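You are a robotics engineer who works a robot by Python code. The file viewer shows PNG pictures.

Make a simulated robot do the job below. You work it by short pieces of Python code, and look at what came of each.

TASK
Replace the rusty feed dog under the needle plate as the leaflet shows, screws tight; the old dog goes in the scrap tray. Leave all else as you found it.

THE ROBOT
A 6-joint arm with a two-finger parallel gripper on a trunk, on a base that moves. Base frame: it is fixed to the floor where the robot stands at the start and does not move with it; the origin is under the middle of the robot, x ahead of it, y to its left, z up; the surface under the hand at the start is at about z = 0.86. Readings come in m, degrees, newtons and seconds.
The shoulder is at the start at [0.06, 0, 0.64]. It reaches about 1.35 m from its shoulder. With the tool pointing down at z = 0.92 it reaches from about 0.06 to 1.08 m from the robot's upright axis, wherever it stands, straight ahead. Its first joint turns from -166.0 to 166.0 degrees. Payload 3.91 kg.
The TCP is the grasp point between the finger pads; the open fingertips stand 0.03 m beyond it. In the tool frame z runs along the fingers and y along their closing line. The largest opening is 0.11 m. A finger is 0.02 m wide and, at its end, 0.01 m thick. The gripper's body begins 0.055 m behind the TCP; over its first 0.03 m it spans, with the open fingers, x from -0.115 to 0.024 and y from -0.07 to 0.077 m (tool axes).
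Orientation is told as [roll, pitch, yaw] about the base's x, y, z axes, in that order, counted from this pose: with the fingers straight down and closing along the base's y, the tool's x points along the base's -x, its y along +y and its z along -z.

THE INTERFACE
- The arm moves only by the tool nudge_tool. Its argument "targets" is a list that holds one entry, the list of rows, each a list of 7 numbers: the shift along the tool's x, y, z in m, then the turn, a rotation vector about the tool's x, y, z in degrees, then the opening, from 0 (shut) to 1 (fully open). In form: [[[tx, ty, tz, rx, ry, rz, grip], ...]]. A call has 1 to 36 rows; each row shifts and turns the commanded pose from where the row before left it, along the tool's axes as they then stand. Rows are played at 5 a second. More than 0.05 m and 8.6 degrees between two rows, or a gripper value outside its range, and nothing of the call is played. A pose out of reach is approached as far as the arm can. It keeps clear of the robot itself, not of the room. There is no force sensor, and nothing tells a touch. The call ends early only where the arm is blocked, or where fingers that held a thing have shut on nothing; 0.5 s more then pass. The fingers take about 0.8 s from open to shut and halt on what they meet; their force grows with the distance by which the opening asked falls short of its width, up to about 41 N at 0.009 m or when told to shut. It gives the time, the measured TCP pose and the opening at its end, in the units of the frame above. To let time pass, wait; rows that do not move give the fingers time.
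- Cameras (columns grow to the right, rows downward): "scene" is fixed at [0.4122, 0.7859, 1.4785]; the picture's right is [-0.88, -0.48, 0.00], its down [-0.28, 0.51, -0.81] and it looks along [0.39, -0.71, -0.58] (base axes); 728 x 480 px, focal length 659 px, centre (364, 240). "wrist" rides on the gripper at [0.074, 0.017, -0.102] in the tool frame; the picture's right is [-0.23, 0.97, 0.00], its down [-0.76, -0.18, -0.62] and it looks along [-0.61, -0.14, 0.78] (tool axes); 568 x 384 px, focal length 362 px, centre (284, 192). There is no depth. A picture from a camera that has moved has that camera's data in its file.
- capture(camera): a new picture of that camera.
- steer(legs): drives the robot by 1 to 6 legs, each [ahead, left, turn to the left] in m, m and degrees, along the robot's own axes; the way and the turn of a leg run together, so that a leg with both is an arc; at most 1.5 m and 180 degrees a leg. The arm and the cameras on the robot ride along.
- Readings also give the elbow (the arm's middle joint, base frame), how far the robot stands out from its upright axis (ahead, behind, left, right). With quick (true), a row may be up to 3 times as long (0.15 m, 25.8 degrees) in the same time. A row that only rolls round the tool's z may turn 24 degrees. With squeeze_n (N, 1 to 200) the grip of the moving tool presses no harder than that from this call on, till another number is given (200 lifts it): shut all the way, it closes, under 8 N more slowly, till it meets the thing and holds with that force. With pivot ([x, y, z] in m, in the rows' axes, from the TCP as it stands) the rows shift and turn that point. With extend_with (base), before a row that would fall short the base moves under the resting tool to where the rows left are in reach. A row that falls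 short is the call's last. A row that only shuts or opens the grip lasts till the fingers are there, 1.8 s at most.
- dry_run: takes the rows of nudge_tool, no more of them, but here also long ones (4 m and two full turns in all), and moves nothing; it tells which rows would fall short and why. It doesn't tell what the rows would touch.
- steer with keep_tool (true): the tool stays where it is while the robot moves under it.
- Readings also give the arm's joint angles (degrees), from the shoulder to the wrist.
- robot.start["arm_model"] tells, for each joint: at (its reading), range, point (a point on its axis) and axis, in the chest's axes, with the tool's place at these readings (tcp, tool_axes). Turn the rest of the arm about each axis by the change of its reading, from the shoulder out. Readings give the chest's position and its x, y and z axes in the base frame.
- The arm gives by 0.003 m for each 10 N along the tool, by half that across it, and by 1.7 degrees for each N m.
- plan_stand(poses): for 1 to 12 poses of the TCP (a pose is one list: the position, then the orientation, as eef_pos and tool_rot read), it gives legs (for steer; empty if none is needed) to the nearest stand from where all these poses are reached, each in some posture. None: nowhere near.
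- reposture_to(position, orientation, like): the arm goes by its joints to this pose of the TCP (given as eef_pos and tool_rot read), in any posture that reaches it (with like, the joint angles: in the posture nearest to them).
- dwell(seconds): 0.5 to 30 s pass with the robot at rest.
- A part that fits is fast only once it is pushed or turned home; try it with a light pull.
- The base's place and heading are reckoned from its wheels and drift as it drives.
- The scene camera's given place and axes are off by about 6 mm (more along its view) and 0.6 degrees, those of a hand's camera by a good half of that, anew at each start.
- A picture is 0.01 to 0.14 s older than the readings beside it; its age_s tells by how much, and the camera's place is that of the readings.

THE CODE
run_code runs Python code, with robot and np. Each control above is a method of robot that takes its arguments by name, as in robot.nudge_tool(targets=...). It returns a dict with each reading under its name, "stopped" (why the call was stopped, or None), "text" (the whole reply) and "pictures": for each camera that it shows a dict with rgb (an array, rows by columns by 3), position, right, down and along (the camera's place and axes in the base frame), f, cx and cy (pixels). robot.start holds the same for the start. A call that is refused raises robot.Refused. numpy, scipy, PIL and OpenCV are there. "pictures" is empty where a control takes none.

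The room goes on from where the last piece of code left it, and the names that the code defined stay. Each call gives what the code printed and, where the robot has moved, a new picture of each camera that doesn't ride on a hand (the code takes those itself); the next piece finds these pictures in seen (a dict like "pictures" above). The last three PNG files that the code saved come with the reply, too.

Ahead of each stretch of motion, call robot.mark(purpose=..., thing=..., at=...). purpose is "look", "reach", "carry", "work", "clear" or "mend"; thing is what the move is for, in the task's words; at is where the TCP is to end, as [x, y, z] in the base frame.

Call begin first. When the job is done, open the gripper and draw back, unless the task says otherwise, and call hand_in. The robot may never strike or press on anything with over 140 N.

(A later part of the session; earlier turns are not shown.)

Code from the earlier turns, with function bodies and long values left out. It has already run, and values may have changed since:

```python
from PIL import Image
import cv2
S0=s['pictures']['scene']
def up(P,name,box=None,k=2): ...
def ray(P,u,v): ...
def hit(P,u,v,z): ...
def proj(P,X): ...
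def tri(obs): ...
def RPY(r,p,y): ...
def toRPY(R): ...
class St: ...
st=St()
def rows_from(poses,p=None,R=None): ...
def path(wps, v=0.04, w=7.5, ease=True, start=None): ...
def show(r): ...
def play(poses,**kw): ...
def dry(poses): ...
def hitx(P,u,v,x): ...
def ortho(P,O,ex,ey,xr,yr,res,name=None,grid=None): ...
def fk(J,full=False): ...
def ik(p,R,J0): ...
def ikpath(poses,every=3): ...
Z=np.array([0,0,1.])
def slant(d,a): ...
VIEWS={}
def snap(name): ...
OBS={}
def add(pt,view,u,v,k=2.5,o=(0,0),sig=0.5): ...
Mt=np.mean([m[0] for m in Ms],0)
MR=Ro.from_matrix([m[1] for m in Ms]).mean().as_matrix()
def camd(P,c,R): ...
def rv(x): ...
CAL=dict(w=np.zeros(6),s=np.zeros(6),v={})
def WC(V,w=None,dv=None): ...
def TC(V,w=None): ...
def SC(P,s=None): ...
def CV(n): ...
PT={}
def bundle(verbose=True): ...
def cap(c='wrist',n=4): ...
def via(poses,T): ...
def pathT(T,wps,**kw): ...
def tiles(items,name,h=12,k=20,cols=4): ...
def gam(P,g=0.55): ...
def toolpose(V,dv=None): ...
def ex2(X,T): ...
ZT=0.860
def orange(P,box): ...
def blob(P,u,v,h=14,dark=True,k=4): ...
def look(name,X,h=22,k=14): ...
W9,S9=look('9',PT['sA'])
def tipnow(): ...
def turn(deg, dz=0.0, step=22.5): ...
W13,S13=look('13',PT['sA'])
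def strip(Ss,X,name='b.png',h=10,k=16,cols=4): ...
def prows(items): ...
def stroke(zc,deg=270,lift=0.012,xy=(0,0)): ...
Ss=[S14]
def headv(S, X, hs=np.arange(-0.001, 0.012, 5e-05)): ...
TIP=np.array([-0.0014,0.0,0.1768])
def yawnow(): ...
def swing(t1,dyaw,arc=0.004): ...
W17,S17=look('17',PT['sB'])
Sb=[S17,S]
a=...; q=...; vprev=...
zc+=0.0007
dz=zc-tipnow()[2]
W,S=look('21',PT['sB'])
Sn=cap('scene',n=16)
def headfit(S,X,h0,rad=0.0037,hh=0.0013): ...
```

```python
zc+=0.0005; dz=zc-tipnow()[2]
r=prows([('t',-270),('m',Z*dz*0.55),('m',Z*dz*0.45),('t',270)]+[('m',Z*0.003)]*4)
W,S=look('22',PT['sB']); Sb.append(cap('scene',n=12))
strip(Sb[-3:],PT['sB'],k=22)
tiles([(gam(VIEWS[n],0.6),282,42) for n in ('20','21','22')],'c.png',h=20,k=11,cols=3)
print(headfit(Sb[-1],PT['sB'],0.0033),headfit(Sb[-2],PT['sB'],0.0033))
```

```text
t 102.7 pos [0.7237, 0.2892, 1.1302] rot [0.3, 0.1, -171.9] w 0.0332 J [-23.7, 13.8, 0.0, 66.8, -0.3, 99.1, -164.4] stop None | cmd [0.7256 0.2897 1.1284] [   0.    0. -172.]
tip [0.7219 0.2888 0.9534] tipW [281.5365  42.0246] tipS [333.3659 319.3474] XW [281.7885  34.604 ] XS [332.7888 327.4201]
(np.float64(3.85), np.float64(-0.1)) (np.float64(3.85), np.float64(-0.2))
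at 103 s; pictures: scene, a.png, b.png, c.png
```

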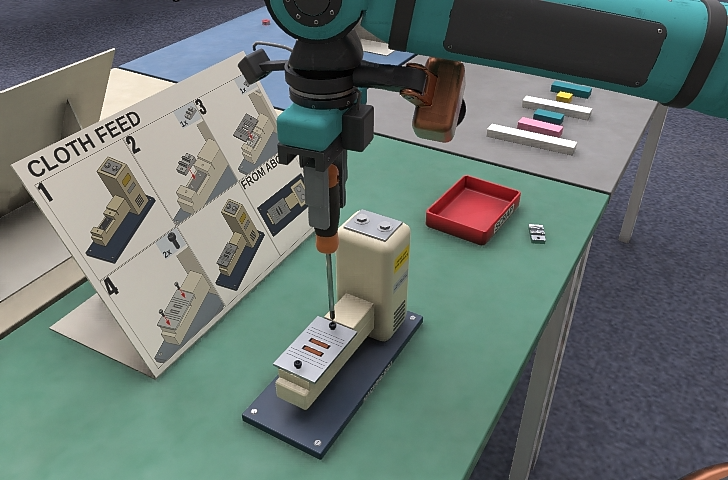

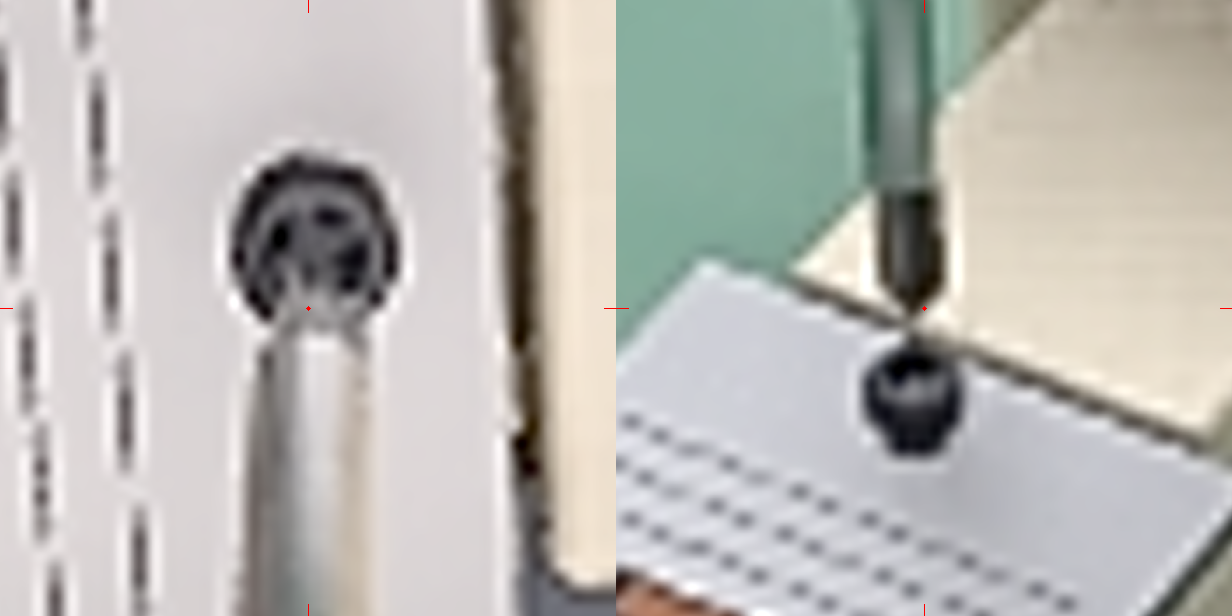

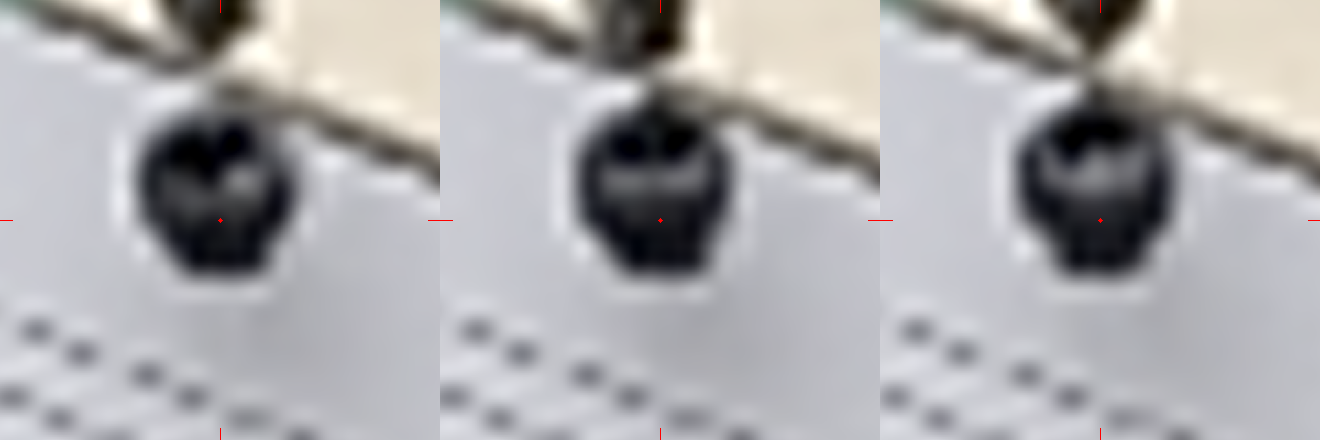

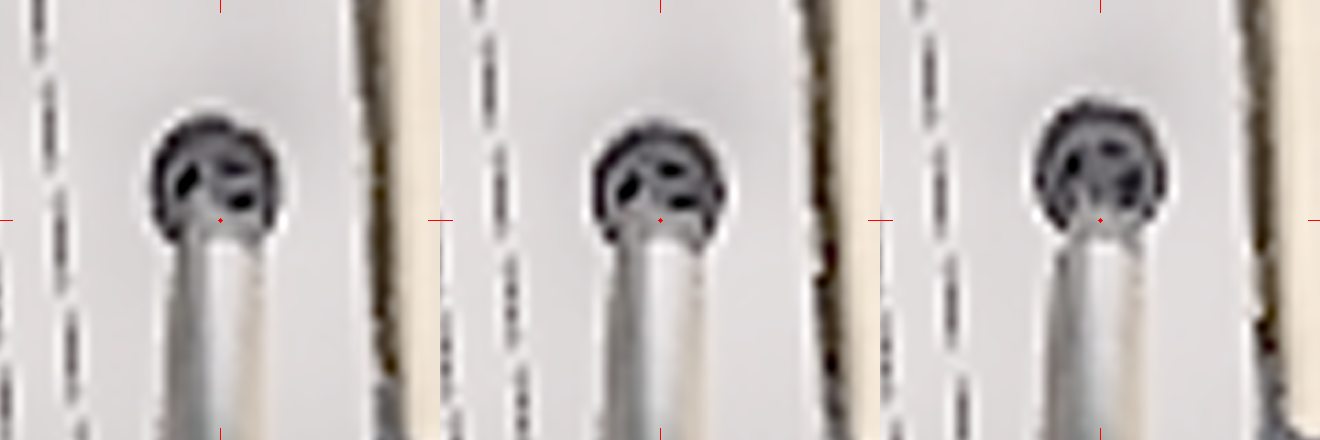

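```python
for n,a in dict(bs1=(450,72),bs4=(949,183),c1=(504,121),c4=(690,232),c3=(777,125),rb=(263,43)).items(): add(n,'9',*a,2)
add('sB','9',*blob(W9,356,86,h=9)[0],k=1,sig=0.3)
for n,a in dict(h1=(1047,225),h2=(1004,191),ra=(875,27),rb=(813,95)).items(): add(n,'11',*a,2)
add('sA','11',281.6,42.8,k=1); add('c2','11',551,159,2,sig=3)
OBS['c2'].pop('11')
for n,v,q in (('h1','2',(400.8,119.2)),('h2','2',(360.4,134.4)),('h1','1',(518.4,114.8)),('h1','11',(523.5,112.5)),('h2','11',(502,95.5))):
    b,a=blob(VIEWS[v],*q,h=7); print(n,v,b,a); add(n,v,*b,k=1,sig=0.3)
add('colp1','9',865,441,2); add('colp1','S',772,478,2); add('colp2','9',999,331,2); add('colp2','S',688,452,2)
add('bolt1','9',936,455,2); add('bolt1','S',769,449,2); add('bolt2','9',1015,393,2); add('bolt2','S',723,435,2)
bundle(False)
for n in ('sA','sB','h1','h2','ra','rb','rc','colp1','colp2','bolt1','bolt2','c1','c2','c3','c4','dogh'): print(n,PT[n])
print('arm/col',hit(CV('9'),793/2,279/2,0.9378),hit(CV('9'),859/2,207/2,0.9378))
print('edge',hit(CV('1'),0,157/2.5,ZT),hit(CV('1'),645/2.5,0,ZT),hit(CV('2'),0,292/2.5,ZT),hit(CV('2'),535/2.5,0,ZT),hit(CV('5'),358/2,0,ZT))
def slant2(d,a): return slant(np.array(d,float),a)
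Rp=slant2((1,0,0),5.5); pp=np.array([0.548,0.437,0.8815])
ps=path([(st.p+[-0.01,0.005,0.025],None,0),((0.60,0.39,1.08),slant2((1,0,0),55),0),(pp+[-0.003,0,0.045],slant2((1,0,0),8),0),(pp+Z*0.012,Rp,0)])
ikpath(ps,2); dry(ps); print([np.round(p+R@TIP,3) for p,R,g in ps])
```

```text
h1 2 [400.9814 119.2442] 34.34375
h2 2 [360.5055 134.6033] 30.90625
h1 1 [518.6417 114.8522] 27.25
h1 11 [523.7892 112.7797] 20.15625
h2 11 [502.2418  95.7535] 22.96875
  res ra 5 [-0.1 -1. ]
  res ra 11 [-0.5 -1.1]
  res rb 9 [ 12.1 -36.6]
  res rb 11 [0.9 0.4]
  res c4 9 [-0.5  1. ]
  res sl1 S [-1.4 -0.6]
  res colp1 S [-0.4  1. ]
cost 261.18900916936104 w [0.0003 0.0011 0.0068] [-0.3166 -0.0718  0.1411] s [ 0.0003 -0.0062 -0.0012] [-0.3342  0.1239  0.2876]
sA [0.724  0.3606 0.9394]
sB [0.723  0.2885 0.9394]
h1 [0.6682 0.6226 0.8674]
h2 [0.6677 0.5876 0.8673]
ra [0.6478 0.4716 0.8726]
rb [0.6831 0.4707 0.8728]
rc [0.6498 0.5701 0.8722]
colp1 [0.6934 0.2136 1.0305]
colp2 [0.7505 0.213  1.0308]
bolt1 [0.7052 0.1939 1.0372]
bolt2 [0.7378 0.1919 1.0354]
c1 [0.6965 0.3706 0.9375]
c2 [0.7521 0.3699 0.9374]
c3 [0.7506 0.278  0.9376]
c4 [0.6952 0.2787 0.9373]
dogh [ 0.5835 -0.1169  0.8689]
arm/col [0.7021 0.2252 0.9378] [0.7426 0.2253 0.9378]
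edge [0.5208 0.1935 0.86  ] [0.5251 0.4176 0.86  ] [0.5244 0.3164 0.86  ] [0.5259 0.5277 0.86  ] [0.5289 0.5632 0.86  ]
0 [0.7184 0.2933 1.1465] [ -24.   14.    0.   65.   -0.  101. -164.]
2 [0.7066 0.3021 1.1477] [ -26.   14.    0.   65.   -4.  102. -176.]
4 [0.6966 0.3104 1.1413] [ -28.   13.    0.   67.   -8.  101. -188.]
6 [0.6866 0.3186 1.135 ] [ -31.   12.    0.   69.  -13.   99. -201.]
8 [0.6766 0.3268 1.1287] [ -33.   11.    0.   72.  -17.   97. -213.]
10 [0.6667 0.3351 1.1223] [ -35.   10.    0.   75.  -21.   93. -225.]
12 [0.6567 0.3433 1.116 ] [ -37.    8.    0.   78.  -24.   89. -237.]
14 [0.6467 0.3515 1.1096] [ -38.    6.    0.   82.  -26.   85. -249.]
16 [0.6367 0.3598 1.1033] [ -40.    4.    0.   85.  -28.   80. -261.]
18 [0.6267 0.368  1.097 ] [ -41.    2.    0.   88.  -29.   75. -273.]
20 [0.6167 0.3762 1.0906] [ -42.    1.    0.   91.  -29.   70. -286.]
22 [0.6067 0.3844 1.0843] [ -42.   -1.    0.   94.  -28.   65. -300.]
24 [0.5943 0.3948 1.0642] [ -44.   -3.    0.   99.  -32.   57. -304.]
26 [0.5769 0.4097 1.0156] [ -49.   -5.    0.  110.  -56.   48. -281.]
28 [0.5595 0.4246 0.967 ] [ -54.   -3.    0.  119.  -84.   50. -253.]
30 [0.5462 0.437  0.9133] [ -57.    1.    0.  126. -105.   60. -231.]
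31 [0.548  0.437  0.8935] [ -57.    3.    0.  128. -108.   61. -227.]
would fall short: row 2, 3, 4, 5, 6, 7, 8, 9, 10, 11, 12, 13, 14, 15, 16, 17, 18, 19, 20, 21, 22, 23, 24, 25, 26, 27, 28, 29, 30, 31, 32 (row 2: the arm would meet the robot's body; short by 0.006 m and 4.0 degrees; another posture of the arm reaches the last pose; with extend_with the robot looks for a place from which the rows are in reach)
[array([0.717, 0.293, 0.97 ]), array([0.711, 0.292, 0.974]), array([0.708, 0.289, 0.971]), array([0.705, 0.287, 0.969]), array([0.703, 0.285, 0.967]), array([0.702, 0.283, 0.964]), array([0.702, 0.282, 0.963]), array([0.702, 0.282, 0.961]), array([0.703, 0.282, 0.96 ]), array([0.704, 0.283, 0.958]), array([0.706, 0.285, 0.957]), array([0.707, 0.288, 0.956]), array([0.709, 0.292, 0.955]), array([0.711, 0.297, 0.954]), array([0.713, 0.303, 0.953]), array([0.714, 0.309, 0.952]), array([0.715, 0.317, 0.951]), array([0.715, 0.325, 0.949]), array([0.715, 0.334, 0.948]), array([0.715, 0.343, 0.946]), array([0.713, 0.354, 0.944]), array([0.711, 0.364, 0.942]), array([0.708, 0.375, 0.94 ]), array([0.704, 0.386, 0.937]), array([0.709, 0.395, 0.929]), array([0.716, 0.402, 0.921]), array([0.722, 0.41 , 0.915]), array([0.725, 0.417, 0.91 ]), array([0.726, 0.425, 0.907]), array([0.723, 0.432, 0.904]), array([0.722, 0.437, 0.893]), array([0.724, 0.437, 0.878])]
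at 103 s; pictures: scene
```

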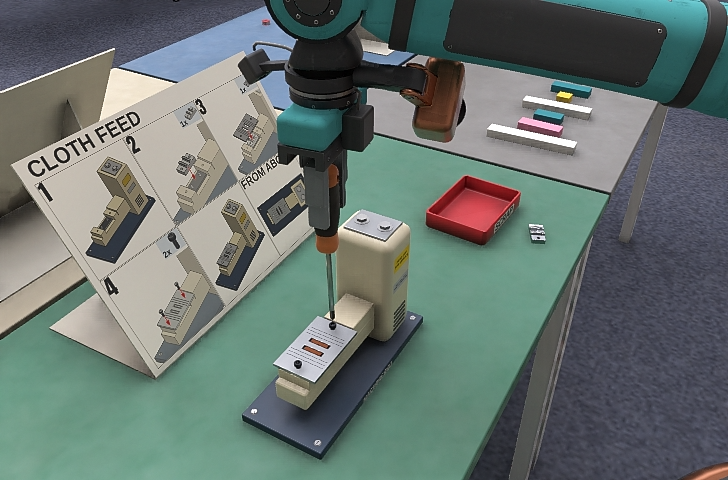

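```python
OBS['rb'].pop('9'); add('ra','9',263,43,2,sig=1)
def HP(a): return RPY(0,90-a,180)
Rp=HP(1.5); pp=np.array([0.547,0.437,0.872]); print(Rp)
ps=path([(st.p+[-0.004,0.003,0.022],None,0),((0.61,0.41,1.115),HP(55),0),((0.55,0.437,0.97),HP(15),0),(pp+Z*0.012,Rp,0)])
ikpath(ps,2); dry(ps); print([np.round(p+R@TIP,3).tolist() for p,R,g in ps])
```

```text
[[ 0.0262 -0.      0.9997]
 [-0.     -1.     -0.    ]
 [ 0.9997  0.     -0.0262]]
0 [0.7221 0.2923 1.1477] [ -24.   15.    0.   64.   -0.  101. -164.]
2 [0.6772 0.3394 1.1363] [ -31.    8.    0.   75.   -7.   85. -154.]
4 [0.6311 0.3878 1.1217] [ -39.    2.    0.   85.  -18.   71. -140.]
6 [0.598  0.4154 1.0859] [ -46.   -2.    0.   97.  -35.   58. -122.]
8 [0.5758 0.4254 1.0323] [-51.  -4.   0. 109. -60.  50. -98.]
10 [0.5536 0.4354 0.9786] [-55.  -3.   0. 119. -87.  52. -71.]
12 [0.5477 0.437  0.9037] [ -57.    2.    0.  127. -109.   62.  -47.]
13 [0.547 0.437 0.884] [ -57.    4.    0.  129. -113.   65.  -42.]
every row is in reach
[[0.721, 0.292, 0.971], [0.719, 0.316, 0.968], [0.718, 0.341, 0.964], [0.717, 0.365, 0.964], [0.714, 0.389, 0.965], [0.711, 0.41, 0.968], [0.718, 0.415, 0.956], [0.722, 0.42, 0.945], [0.725, 0.425, 0.937], [0.725, 0.43, 0.93], [0.722, 0.435, 0.924], [0.722, 0.437, 0.909], [0.724, 0.437, 0.888], [0.724, 0.437, 0.878]]
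at 103 s; pictures: scene
```

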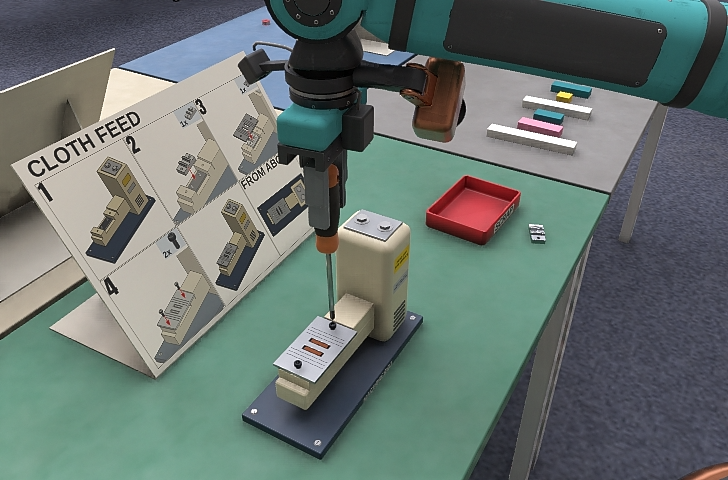

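```python
robot.mark(purpose='carry',thing='screwdriver',at=pp.tolist())
ps=path([(st.p+[-0.004,0.003,0.025],None,0),((0.61,0.41,1.125),HP(55),0),((0.55,0.437,0.97),HP(15),0),(pp+Z*0.008,Rp,0)],v=0.035,w=6.5)
r=play(ps)
W23,S23=snap('23'); up(W23,'a.png',k=2)
```

```text
t 106.4 pos [0.5461, 0.4363, 0.8833] rot [7.4, 88.5, -172.5] w 0.0332 J [-57.3, 3.7, 0.0, 129.1, -112.5, 65.6, -42.8] stop None | cmd [0.547 0.437 0.88 ] [  0.   88.5 180. ]
at 106 s; pictures: scene, a.png
```

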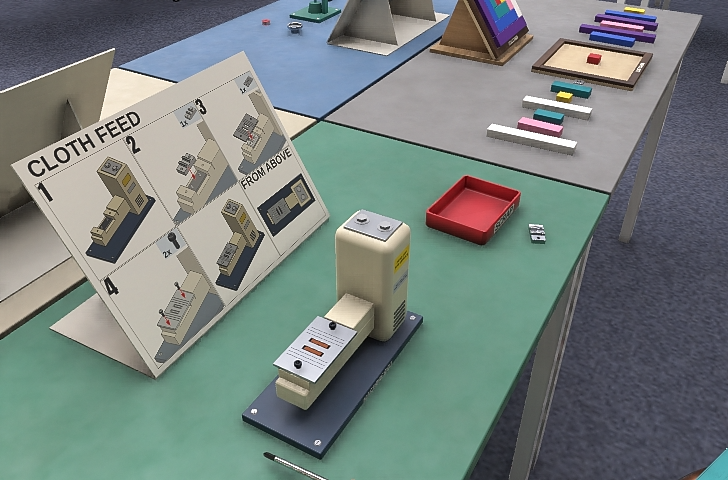

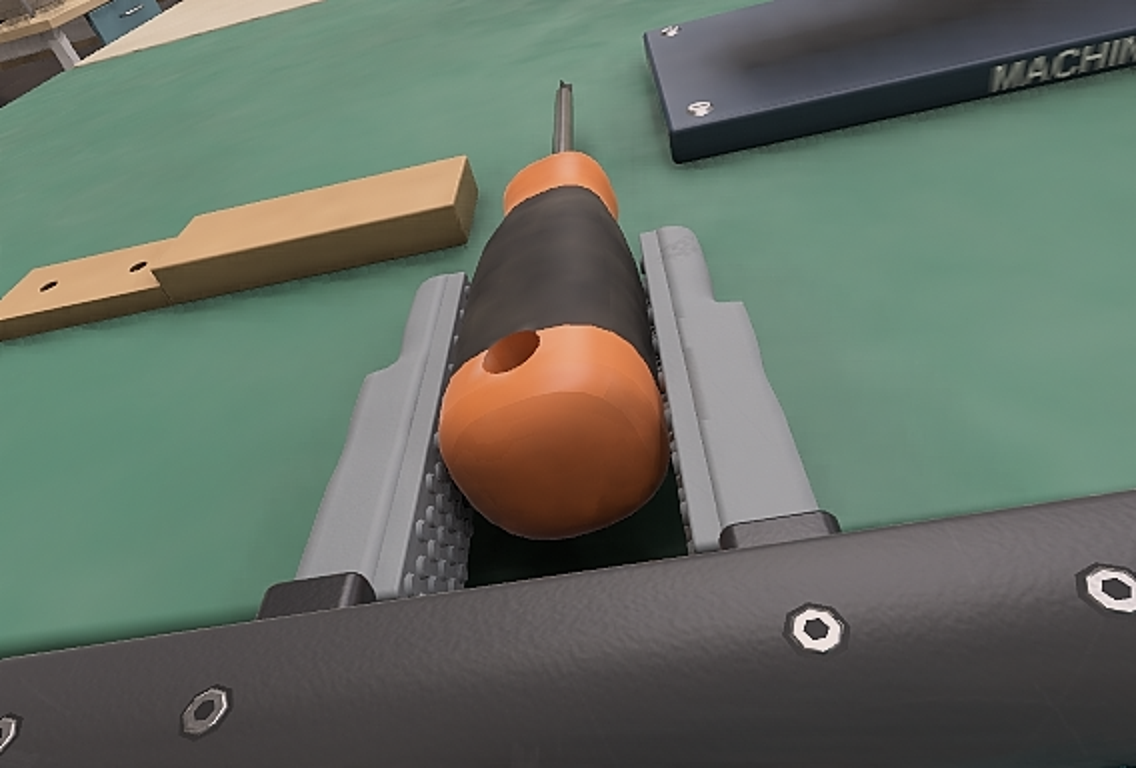

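```python
p=st.p.copy()
r=play([(p-Z*0.005,st.R,0),(p-Z*0.0092,st.R,0)])
W24,S24=snap('24')
robot.mark(purpose='clear',thing='screwdriver',at=st.p.round(4).tolist())
r=play([(st.p,st.R,0.45)])
W25,S25=snap('25'); up(W25,'a.png',k=2); LAY=(st.p.copy(),st.R.copy())
```

```text
t 107.2 pos [0.5474, 0.4364, 0.8739] rot [8.5, 88.4, -171.4] w 0.0332 J [-57.2, 4.3, 0.0, 129.5, -113.0, 65.9, -41.8] stop None | cmd [0.547  0.437  0.8708] [  0.   88.5 180. ]
t 107.9 pos [0.5457, 0.4369, 0.8742] rot [3.1, 88.9, -176.8] w 0.0499 J [-57.3, 4.4, 0.0, 129.7, -113.2, 66.2, -41.3] stop None | cmd [0.547  0.437  0.8708] [  0.   88.5 180. ]
at 108 s; pictures: scene, a.png
```

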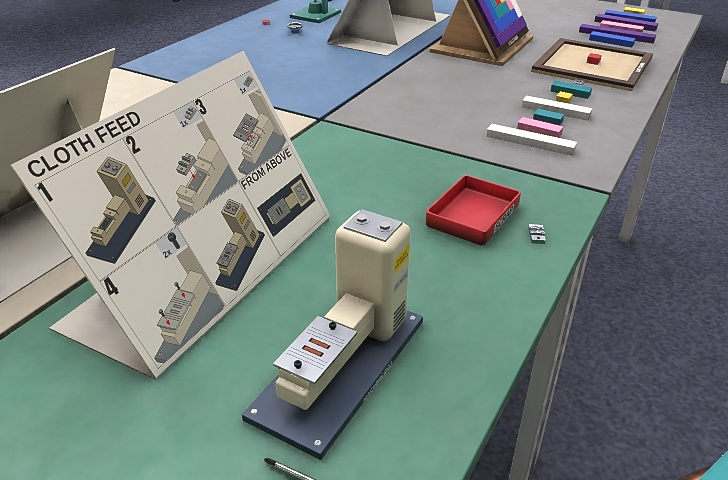

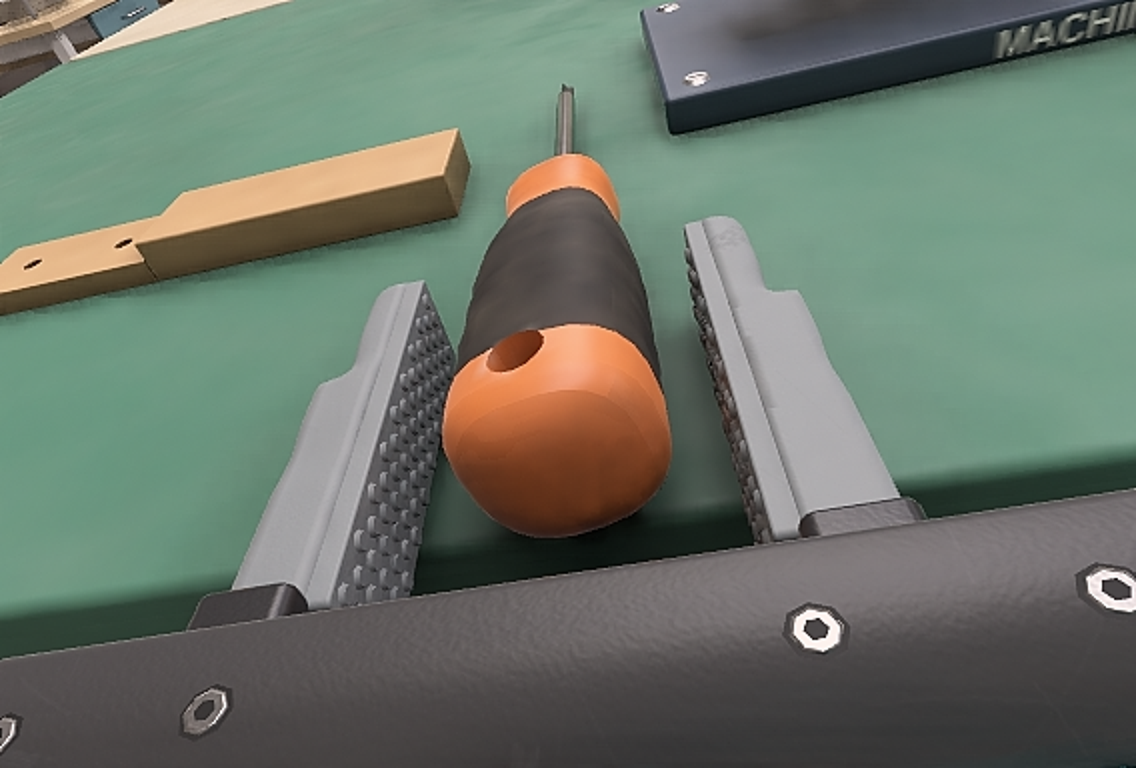

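```python
def boxpts(lo,hi,n=5):
    g=np.stack(np.meshgrid(*[np.linspace(a,b,n) for a,b in zip(lo,hi)],indexing='ij'),-1); m=np.zeros((n,n,n),bool); m[[0,-1]]=1;m[:,[0,-1]]=1;m[:,:,[0,-1]]=1; return g[m]
def handparts(g):
    w=g*0.055
    return dict(cop=boxpts((-0.125,-0.045,-0.15),(-0.06,0.045,-0.065),7),rail=boxpts((-0.03,-0.06,-0.11),(0.024,0.06,-0.055),7),
      cam=(Mt+CAL['w'][:3])+boxpts((-0.012,-0.012,-0.026),(0.012,0.012,0.0),4)@MR.T,
      f1=boxpts((-0.01,w,-0.055),(0.01,w+0.012,0.029)),f2=boxpts((-0.01,-w-0.012,-0.055),(0.01,-w,0.029)),wr=boxpts((-0.045,-0.045,-0.25),(0.045,0.045,-0.11)))
ims=[]
for n in ('1','13','11','8'):
    V=VIEWS[n]; p,R=toolpose(V); im=V['S']['rgb'].copy()
    for k,P in handparts(0.3).items():
        if k in('cop','cam','rail'):
            for x in P: cv2.circle(im,tuple(np.round(proj(SC(S0),p+R@x)).astype(int).tolist()),0,(255,255,0),-1)
    ims.append(im[:,100:600])
Image.fromarray(np.vstack([np.hstack(ims[:2]),np.hstack(ims[2:])])).resize((1400,1344),Image.BICUBIC).save('a.png')
OB=dict(table=((0.522,-0.31,0.78),(1.2,0.9,0.86)),mbase=((0.667,0.145,0.86),(0.78,0.406,0.872)),arm=((0.695,0.225,0.89),(0.753,0.38,0.9375)),col=((0.683,0.158,0.86),(0.762,0.226,1.029)),bolts=((0.695,0.18,1.0),(0.75,0.205,1.038)),handle=((0.518,0.42,0.86),(0.625,0.455,0.895)),tray=((0.645,-0.2,0.86),(0.75,-0.05,0.885)),leaf=((0.905,0.0,0.86),(1.1,0.41,1.15)))
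def clear(ps,lim=0.02):
    out={}
    for i,(p,R,g) in enumerate(ps):
        for k,P in handparts(g).items():
            X=p+P@R.T
            for o,(lo,hi) in OB.items():
                d=np.linalg.norm(np.maximum(np.maximum(np.array(lo)-X,X-np.array(hi)),0),axis=1).min()
                if d<lim and d<out.get((k,o),(9,))[0]: out[(k,o)]=(round(float(d),4),i)
    print('clear',out)
RW=RPY(0,0,89.2)
FT=np.array([0.002,0,0.0292])
bias=np.array([-0.001,-0.0007,0.0018])
def over(xy,z,R=None,T=None):
    R=RW if R is None else R; T=FT if T is None else T; return np.r_[xy[:2],z]-R@T-bias
sAl=PT['sA']+[0.0005,0,0]
ps=path([(st.p+Z*0.04,HP(5),0.45),((0.64,0.41,1.0),RPY(0,35,135),0.35),(over(sAl,0.962),RW,0.2),(over(sAl,0.951),RW,0.2)])
ikpath(ps); dry(ps); clear(ps); clear([(over(PT['sB'],0.9388),RW,0.2)]); clear([(over([0.7235,0.3246],0.922),RW,0.4)])
```

```text
0 [0.547  0.437  0.8905] [ -57.    3.    0.  128. -111.   64.  -45.]
3 [0.5727 0.4295 0.9355] [-55.   2.   0. 118. -84.  61. -62.]
6 [0.6038 0.4205 0.9653] [-51.   5.   0. 105. -59.  67. -75.]
9 [0.6349 0.4115 0.9951] [-46.  10.   0.  92. -38.  79. -84.]
12 [0.6677 0.3949 0.9966] [-40.  13.   0.  85. -24.  84. -77.]
15 [0.7009 0.3767 0.9924] [-33.  15.   0.  81. -10.  85. -68.]
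18 [0.7255 0.3633 0.9784] [-29.  16.   0.  80.  -0.  84. -61.]
every row is in reach
clear {('f1', 'table'): (0.0189, 0), ('f1', 'handle'): (0.0077, 0), ('f2', 'table'): (0.0189, 0), ('f2', 'handle'): (0.0067, 0), ('f1', 'arm'): (0.0119, 18), ('f2', 'arm'): (0.0119, 18)}
clear {('cam', 'bolts'): (0.0155, 0), ('f1', 'arm'): (0.0, 0), ('f2', 'arm'): (0.0, 0)}
clear {('cam', 'col'): (0.0167, 0), ('f1', 'arm'): (0.0, 0), ('f2', 'arm'): (0.0, 0)}
at 108 s; pictures: scene, a.png
```

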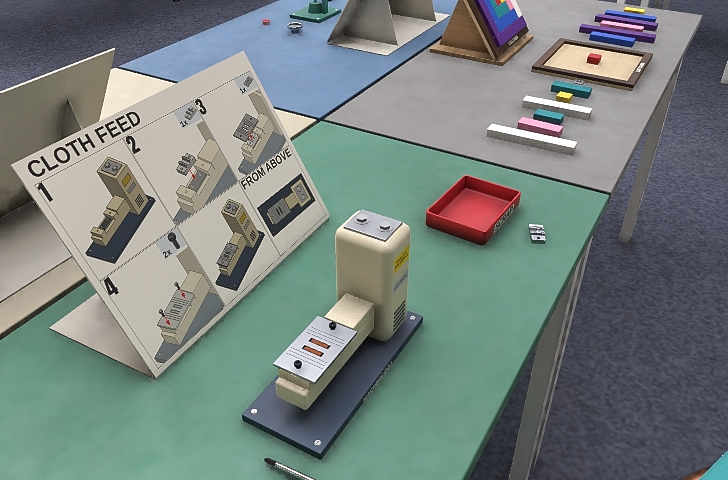

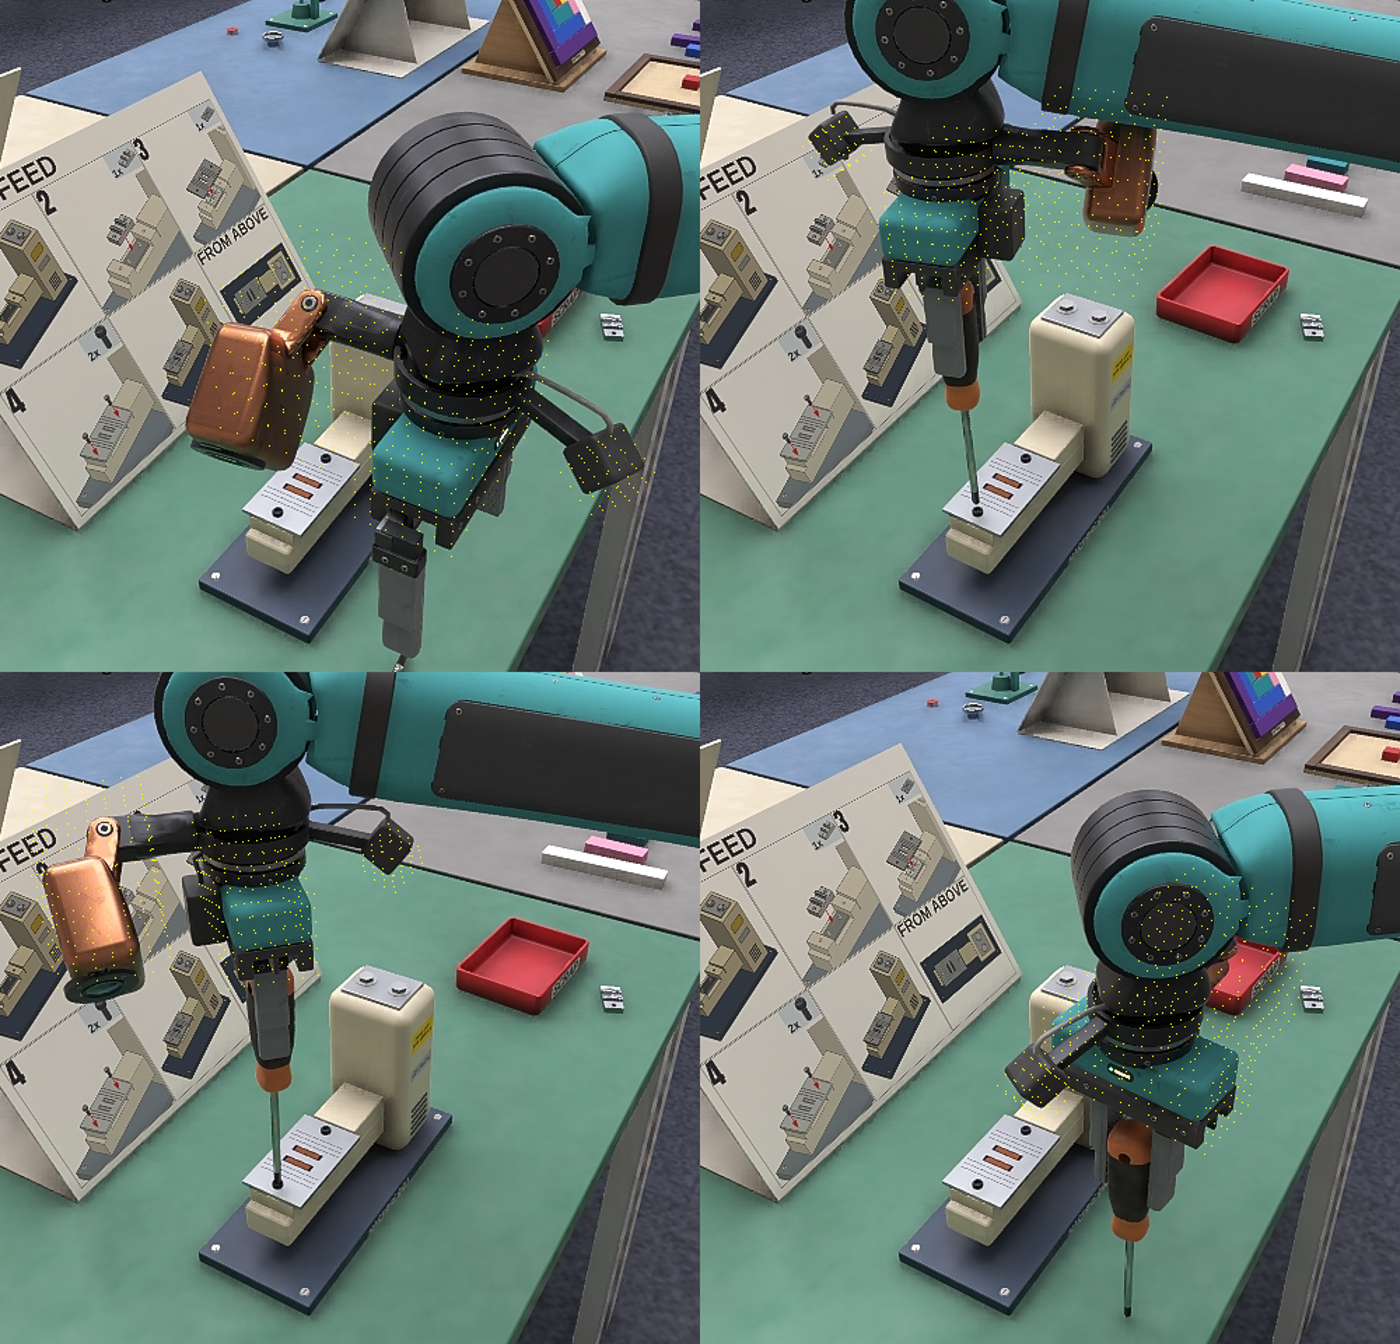

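```python
robot.mark(purpose='reach',thing='outer plate screw',at=over(sAl,0.9388).round(4).tolist())
r=play(ps)
W26,S26=snap('26')
def mark(P,C,Xs,col=(255,0,0)):
    return [(proj(C,X),col) for X in Xs]
def upm(P,name,marks,box=None,k=2):
    box=box or (0,0,P['rgb'].shape[1],P['rgb'].shape[0])
    im=Image.fromarray(P['rgb']).crop(box); im=np.array(im.resize((int(im.width*k),int(im.height*k)),Image.BICUBIC))
    for q,c in marks: cv2.drawMarker(im,(int(round((q[0]-box[0])*k)),int(round((q[1]-box[1])*k))),c,cv2.MARKER_CROSS,9,1)
    Image.fromarray(im).save(name)
C=WC(W26); p,R=toolpose(W26); print(p+R@FT)
upm(W26,'a.png',mark(W26,C,[PT['c1'],PT['c2'],sAl+Z*0.0032,PT['sl1'],PT['sl2']]),k=2.5); up(S26,'b.png',(200,230,420,420),5)
```

```text
t 112.5 pos [0.7253, 0.3621, 0.9823] rot [-0.1, 0.3, 89.2] w 0.0219 J [-28.7, 15.5, 0.0, 80.3, -0.4, 84.0, -60.4] stop None | cmd [0.7255 0.3633 0.9784] [ 0.   0.  89.2]
[0.7245 0.3604 0.9512]
at 112 s; pictures: scene, a.png, b.png
```

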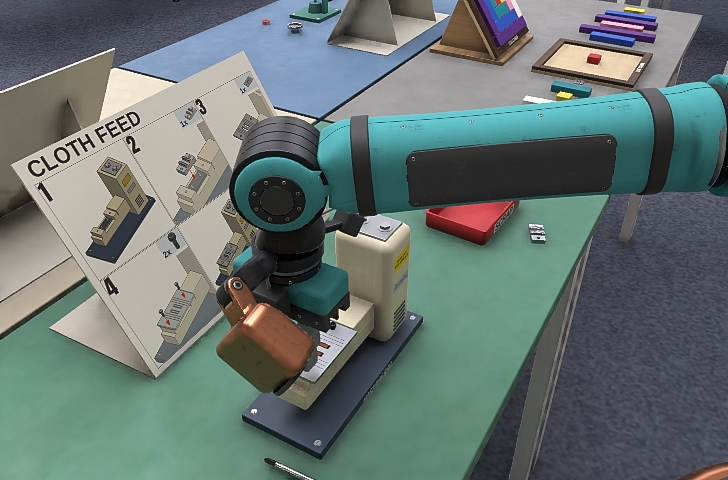

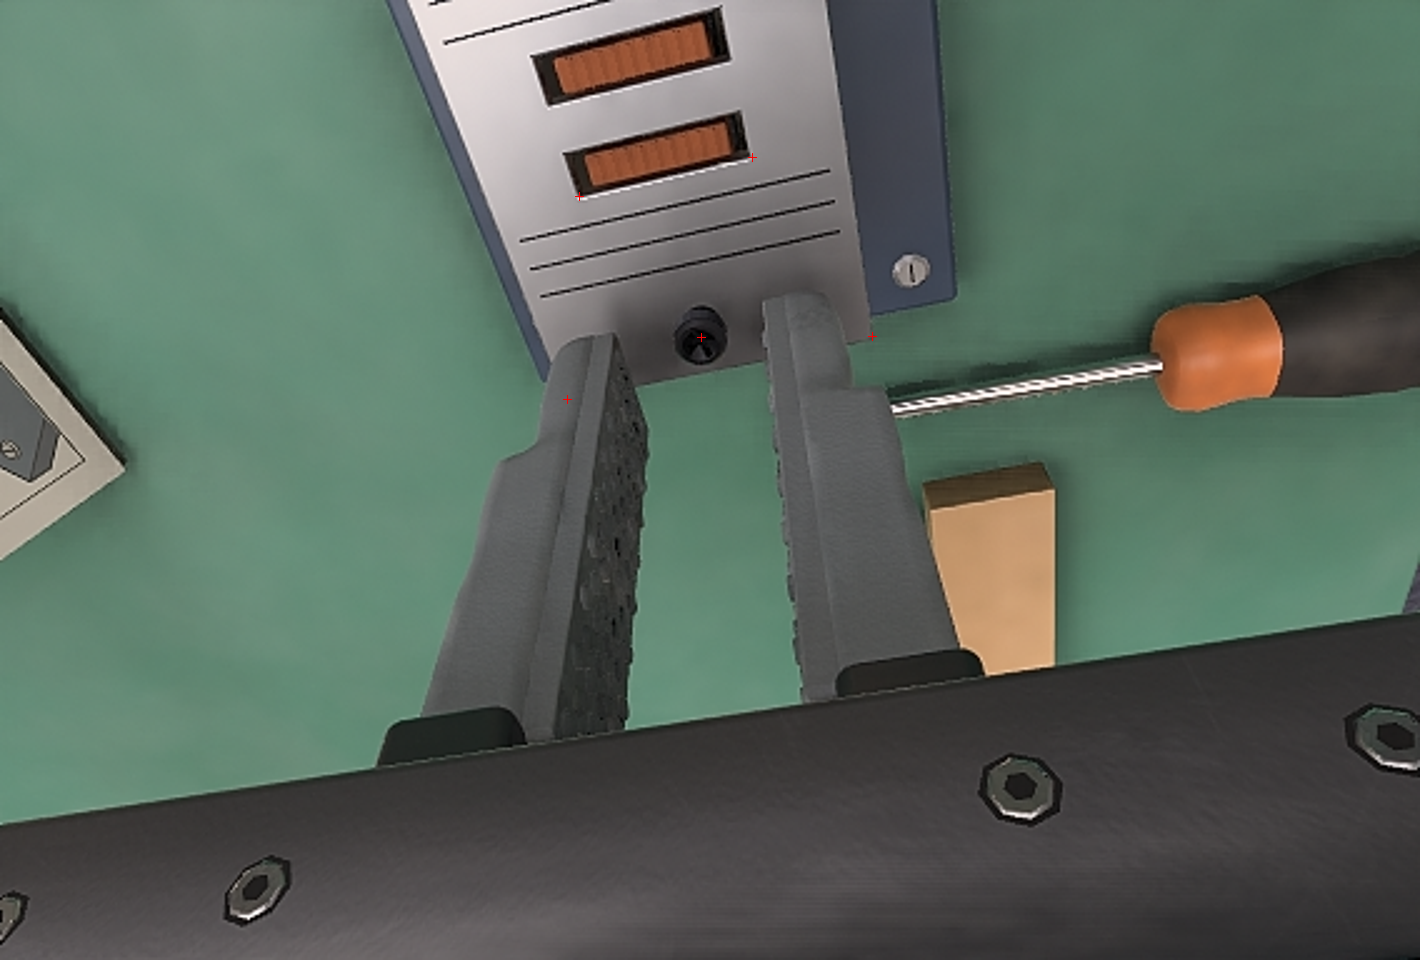

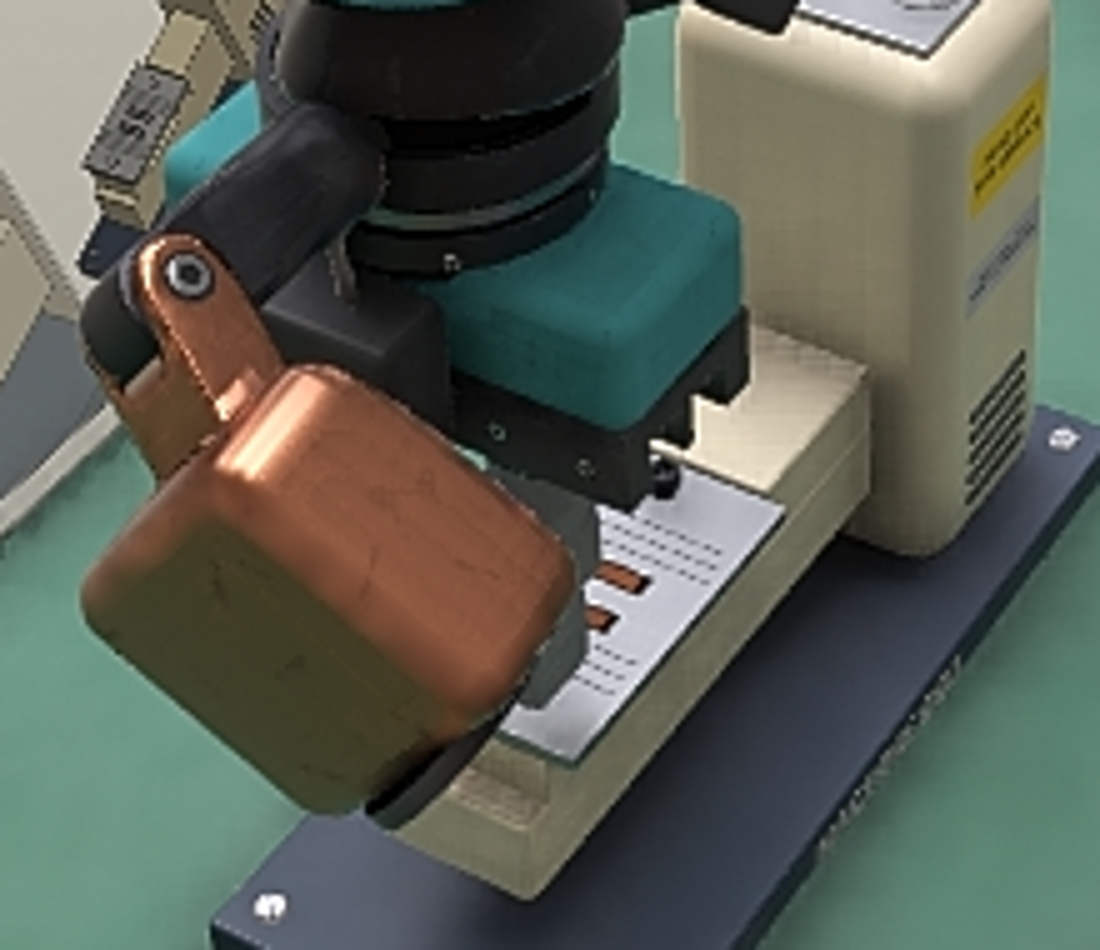

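```python
W26['rgb']=cap(n=10)['rgb']
p=st.p.copy()
r=play([(p-Z*0.007,st.R,0.17),(p-Z*0.0123,st.R,0.14),(p-Z*0.0123,st.R,0)],squeeze_n=12)
W27,S27=snap('27'); up(gam(W27),'a.png',(220,90,350,200),8); up(gam(W26,0.8),'b.png',(200,0,330,160),7)
```

```text
t 113.9 pos [0.7253, 0.3624, 0.9687] rot [0.2, 0.1, 89.3] w 0.0079 J [-28.6, 15.7, 0.0, 81.3, 0.0, 83.0, -60.6] stop None | cmd [0.7255 0.3633 0.9661] [ 0.   0.  89.2]
at 114 s; pictures: scene, a.png, b.png
```

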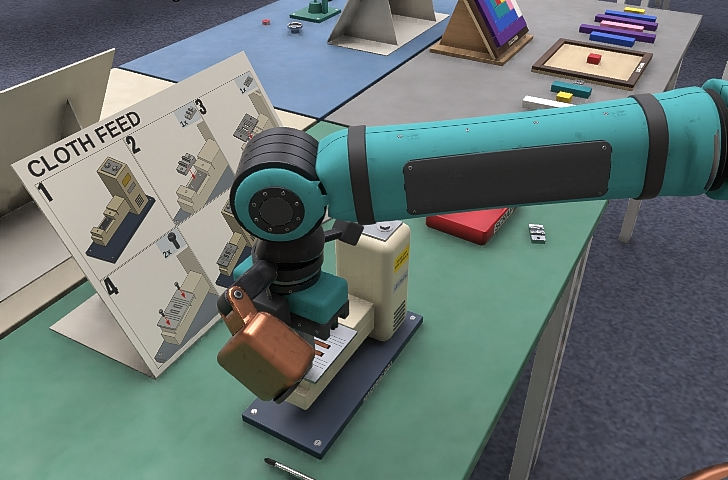

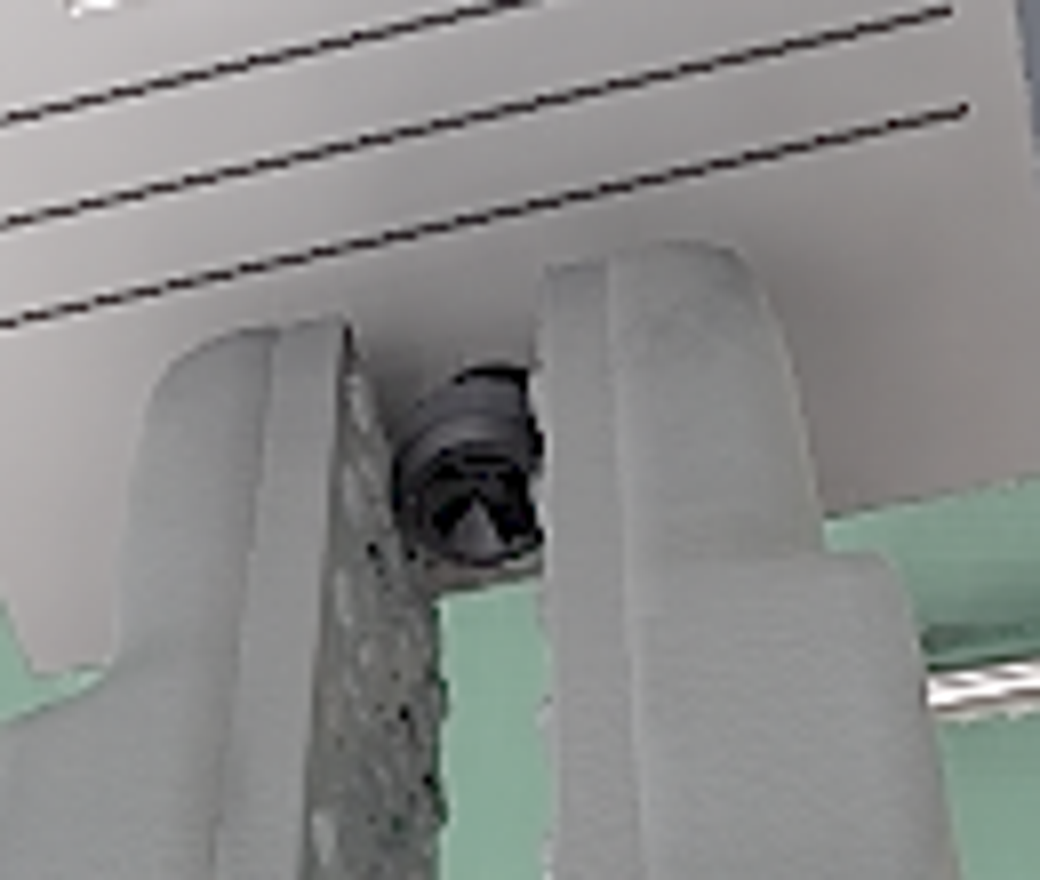

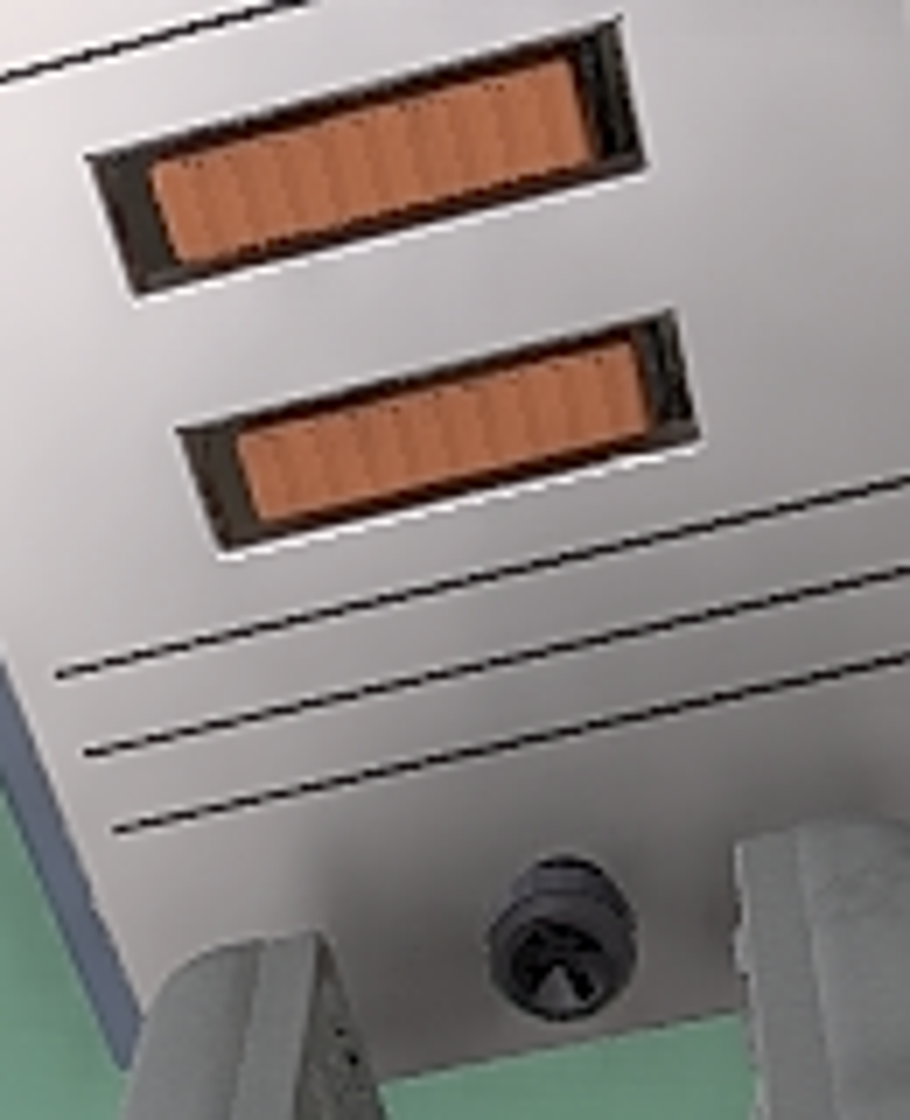

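```python
PICK={'A':(st.p.copy(),st.R.copy())}
robot.mark(purpose='carry',thing='outer plate screw',at=over(PT['h1'],0.87).round(4).tolist())
p=st.p.copy()
r=play([(p+Z*z,st.R,0) for z in (0.003,0.007,0.012,0.018)])
W28,S28=snap('28'); up(gam(W28),'a.png',(220,80,350,190),8); up(S28,'b.png',(240,300,380,420),7)
```

```text
t 115.2 pos [0.7256, 0.3623, 0.9869] rot [0.3, 0.1, 89.1] w 0.0078 J [-28.6, 15.6, 0.0, 79.5, 0.0, 84.9, -60.5] stop None | cmd [0.7255 0.3633 0.9841] [ 0.   0.  89.2]
at 115 s; pictures: scene, a.png, b.png
```

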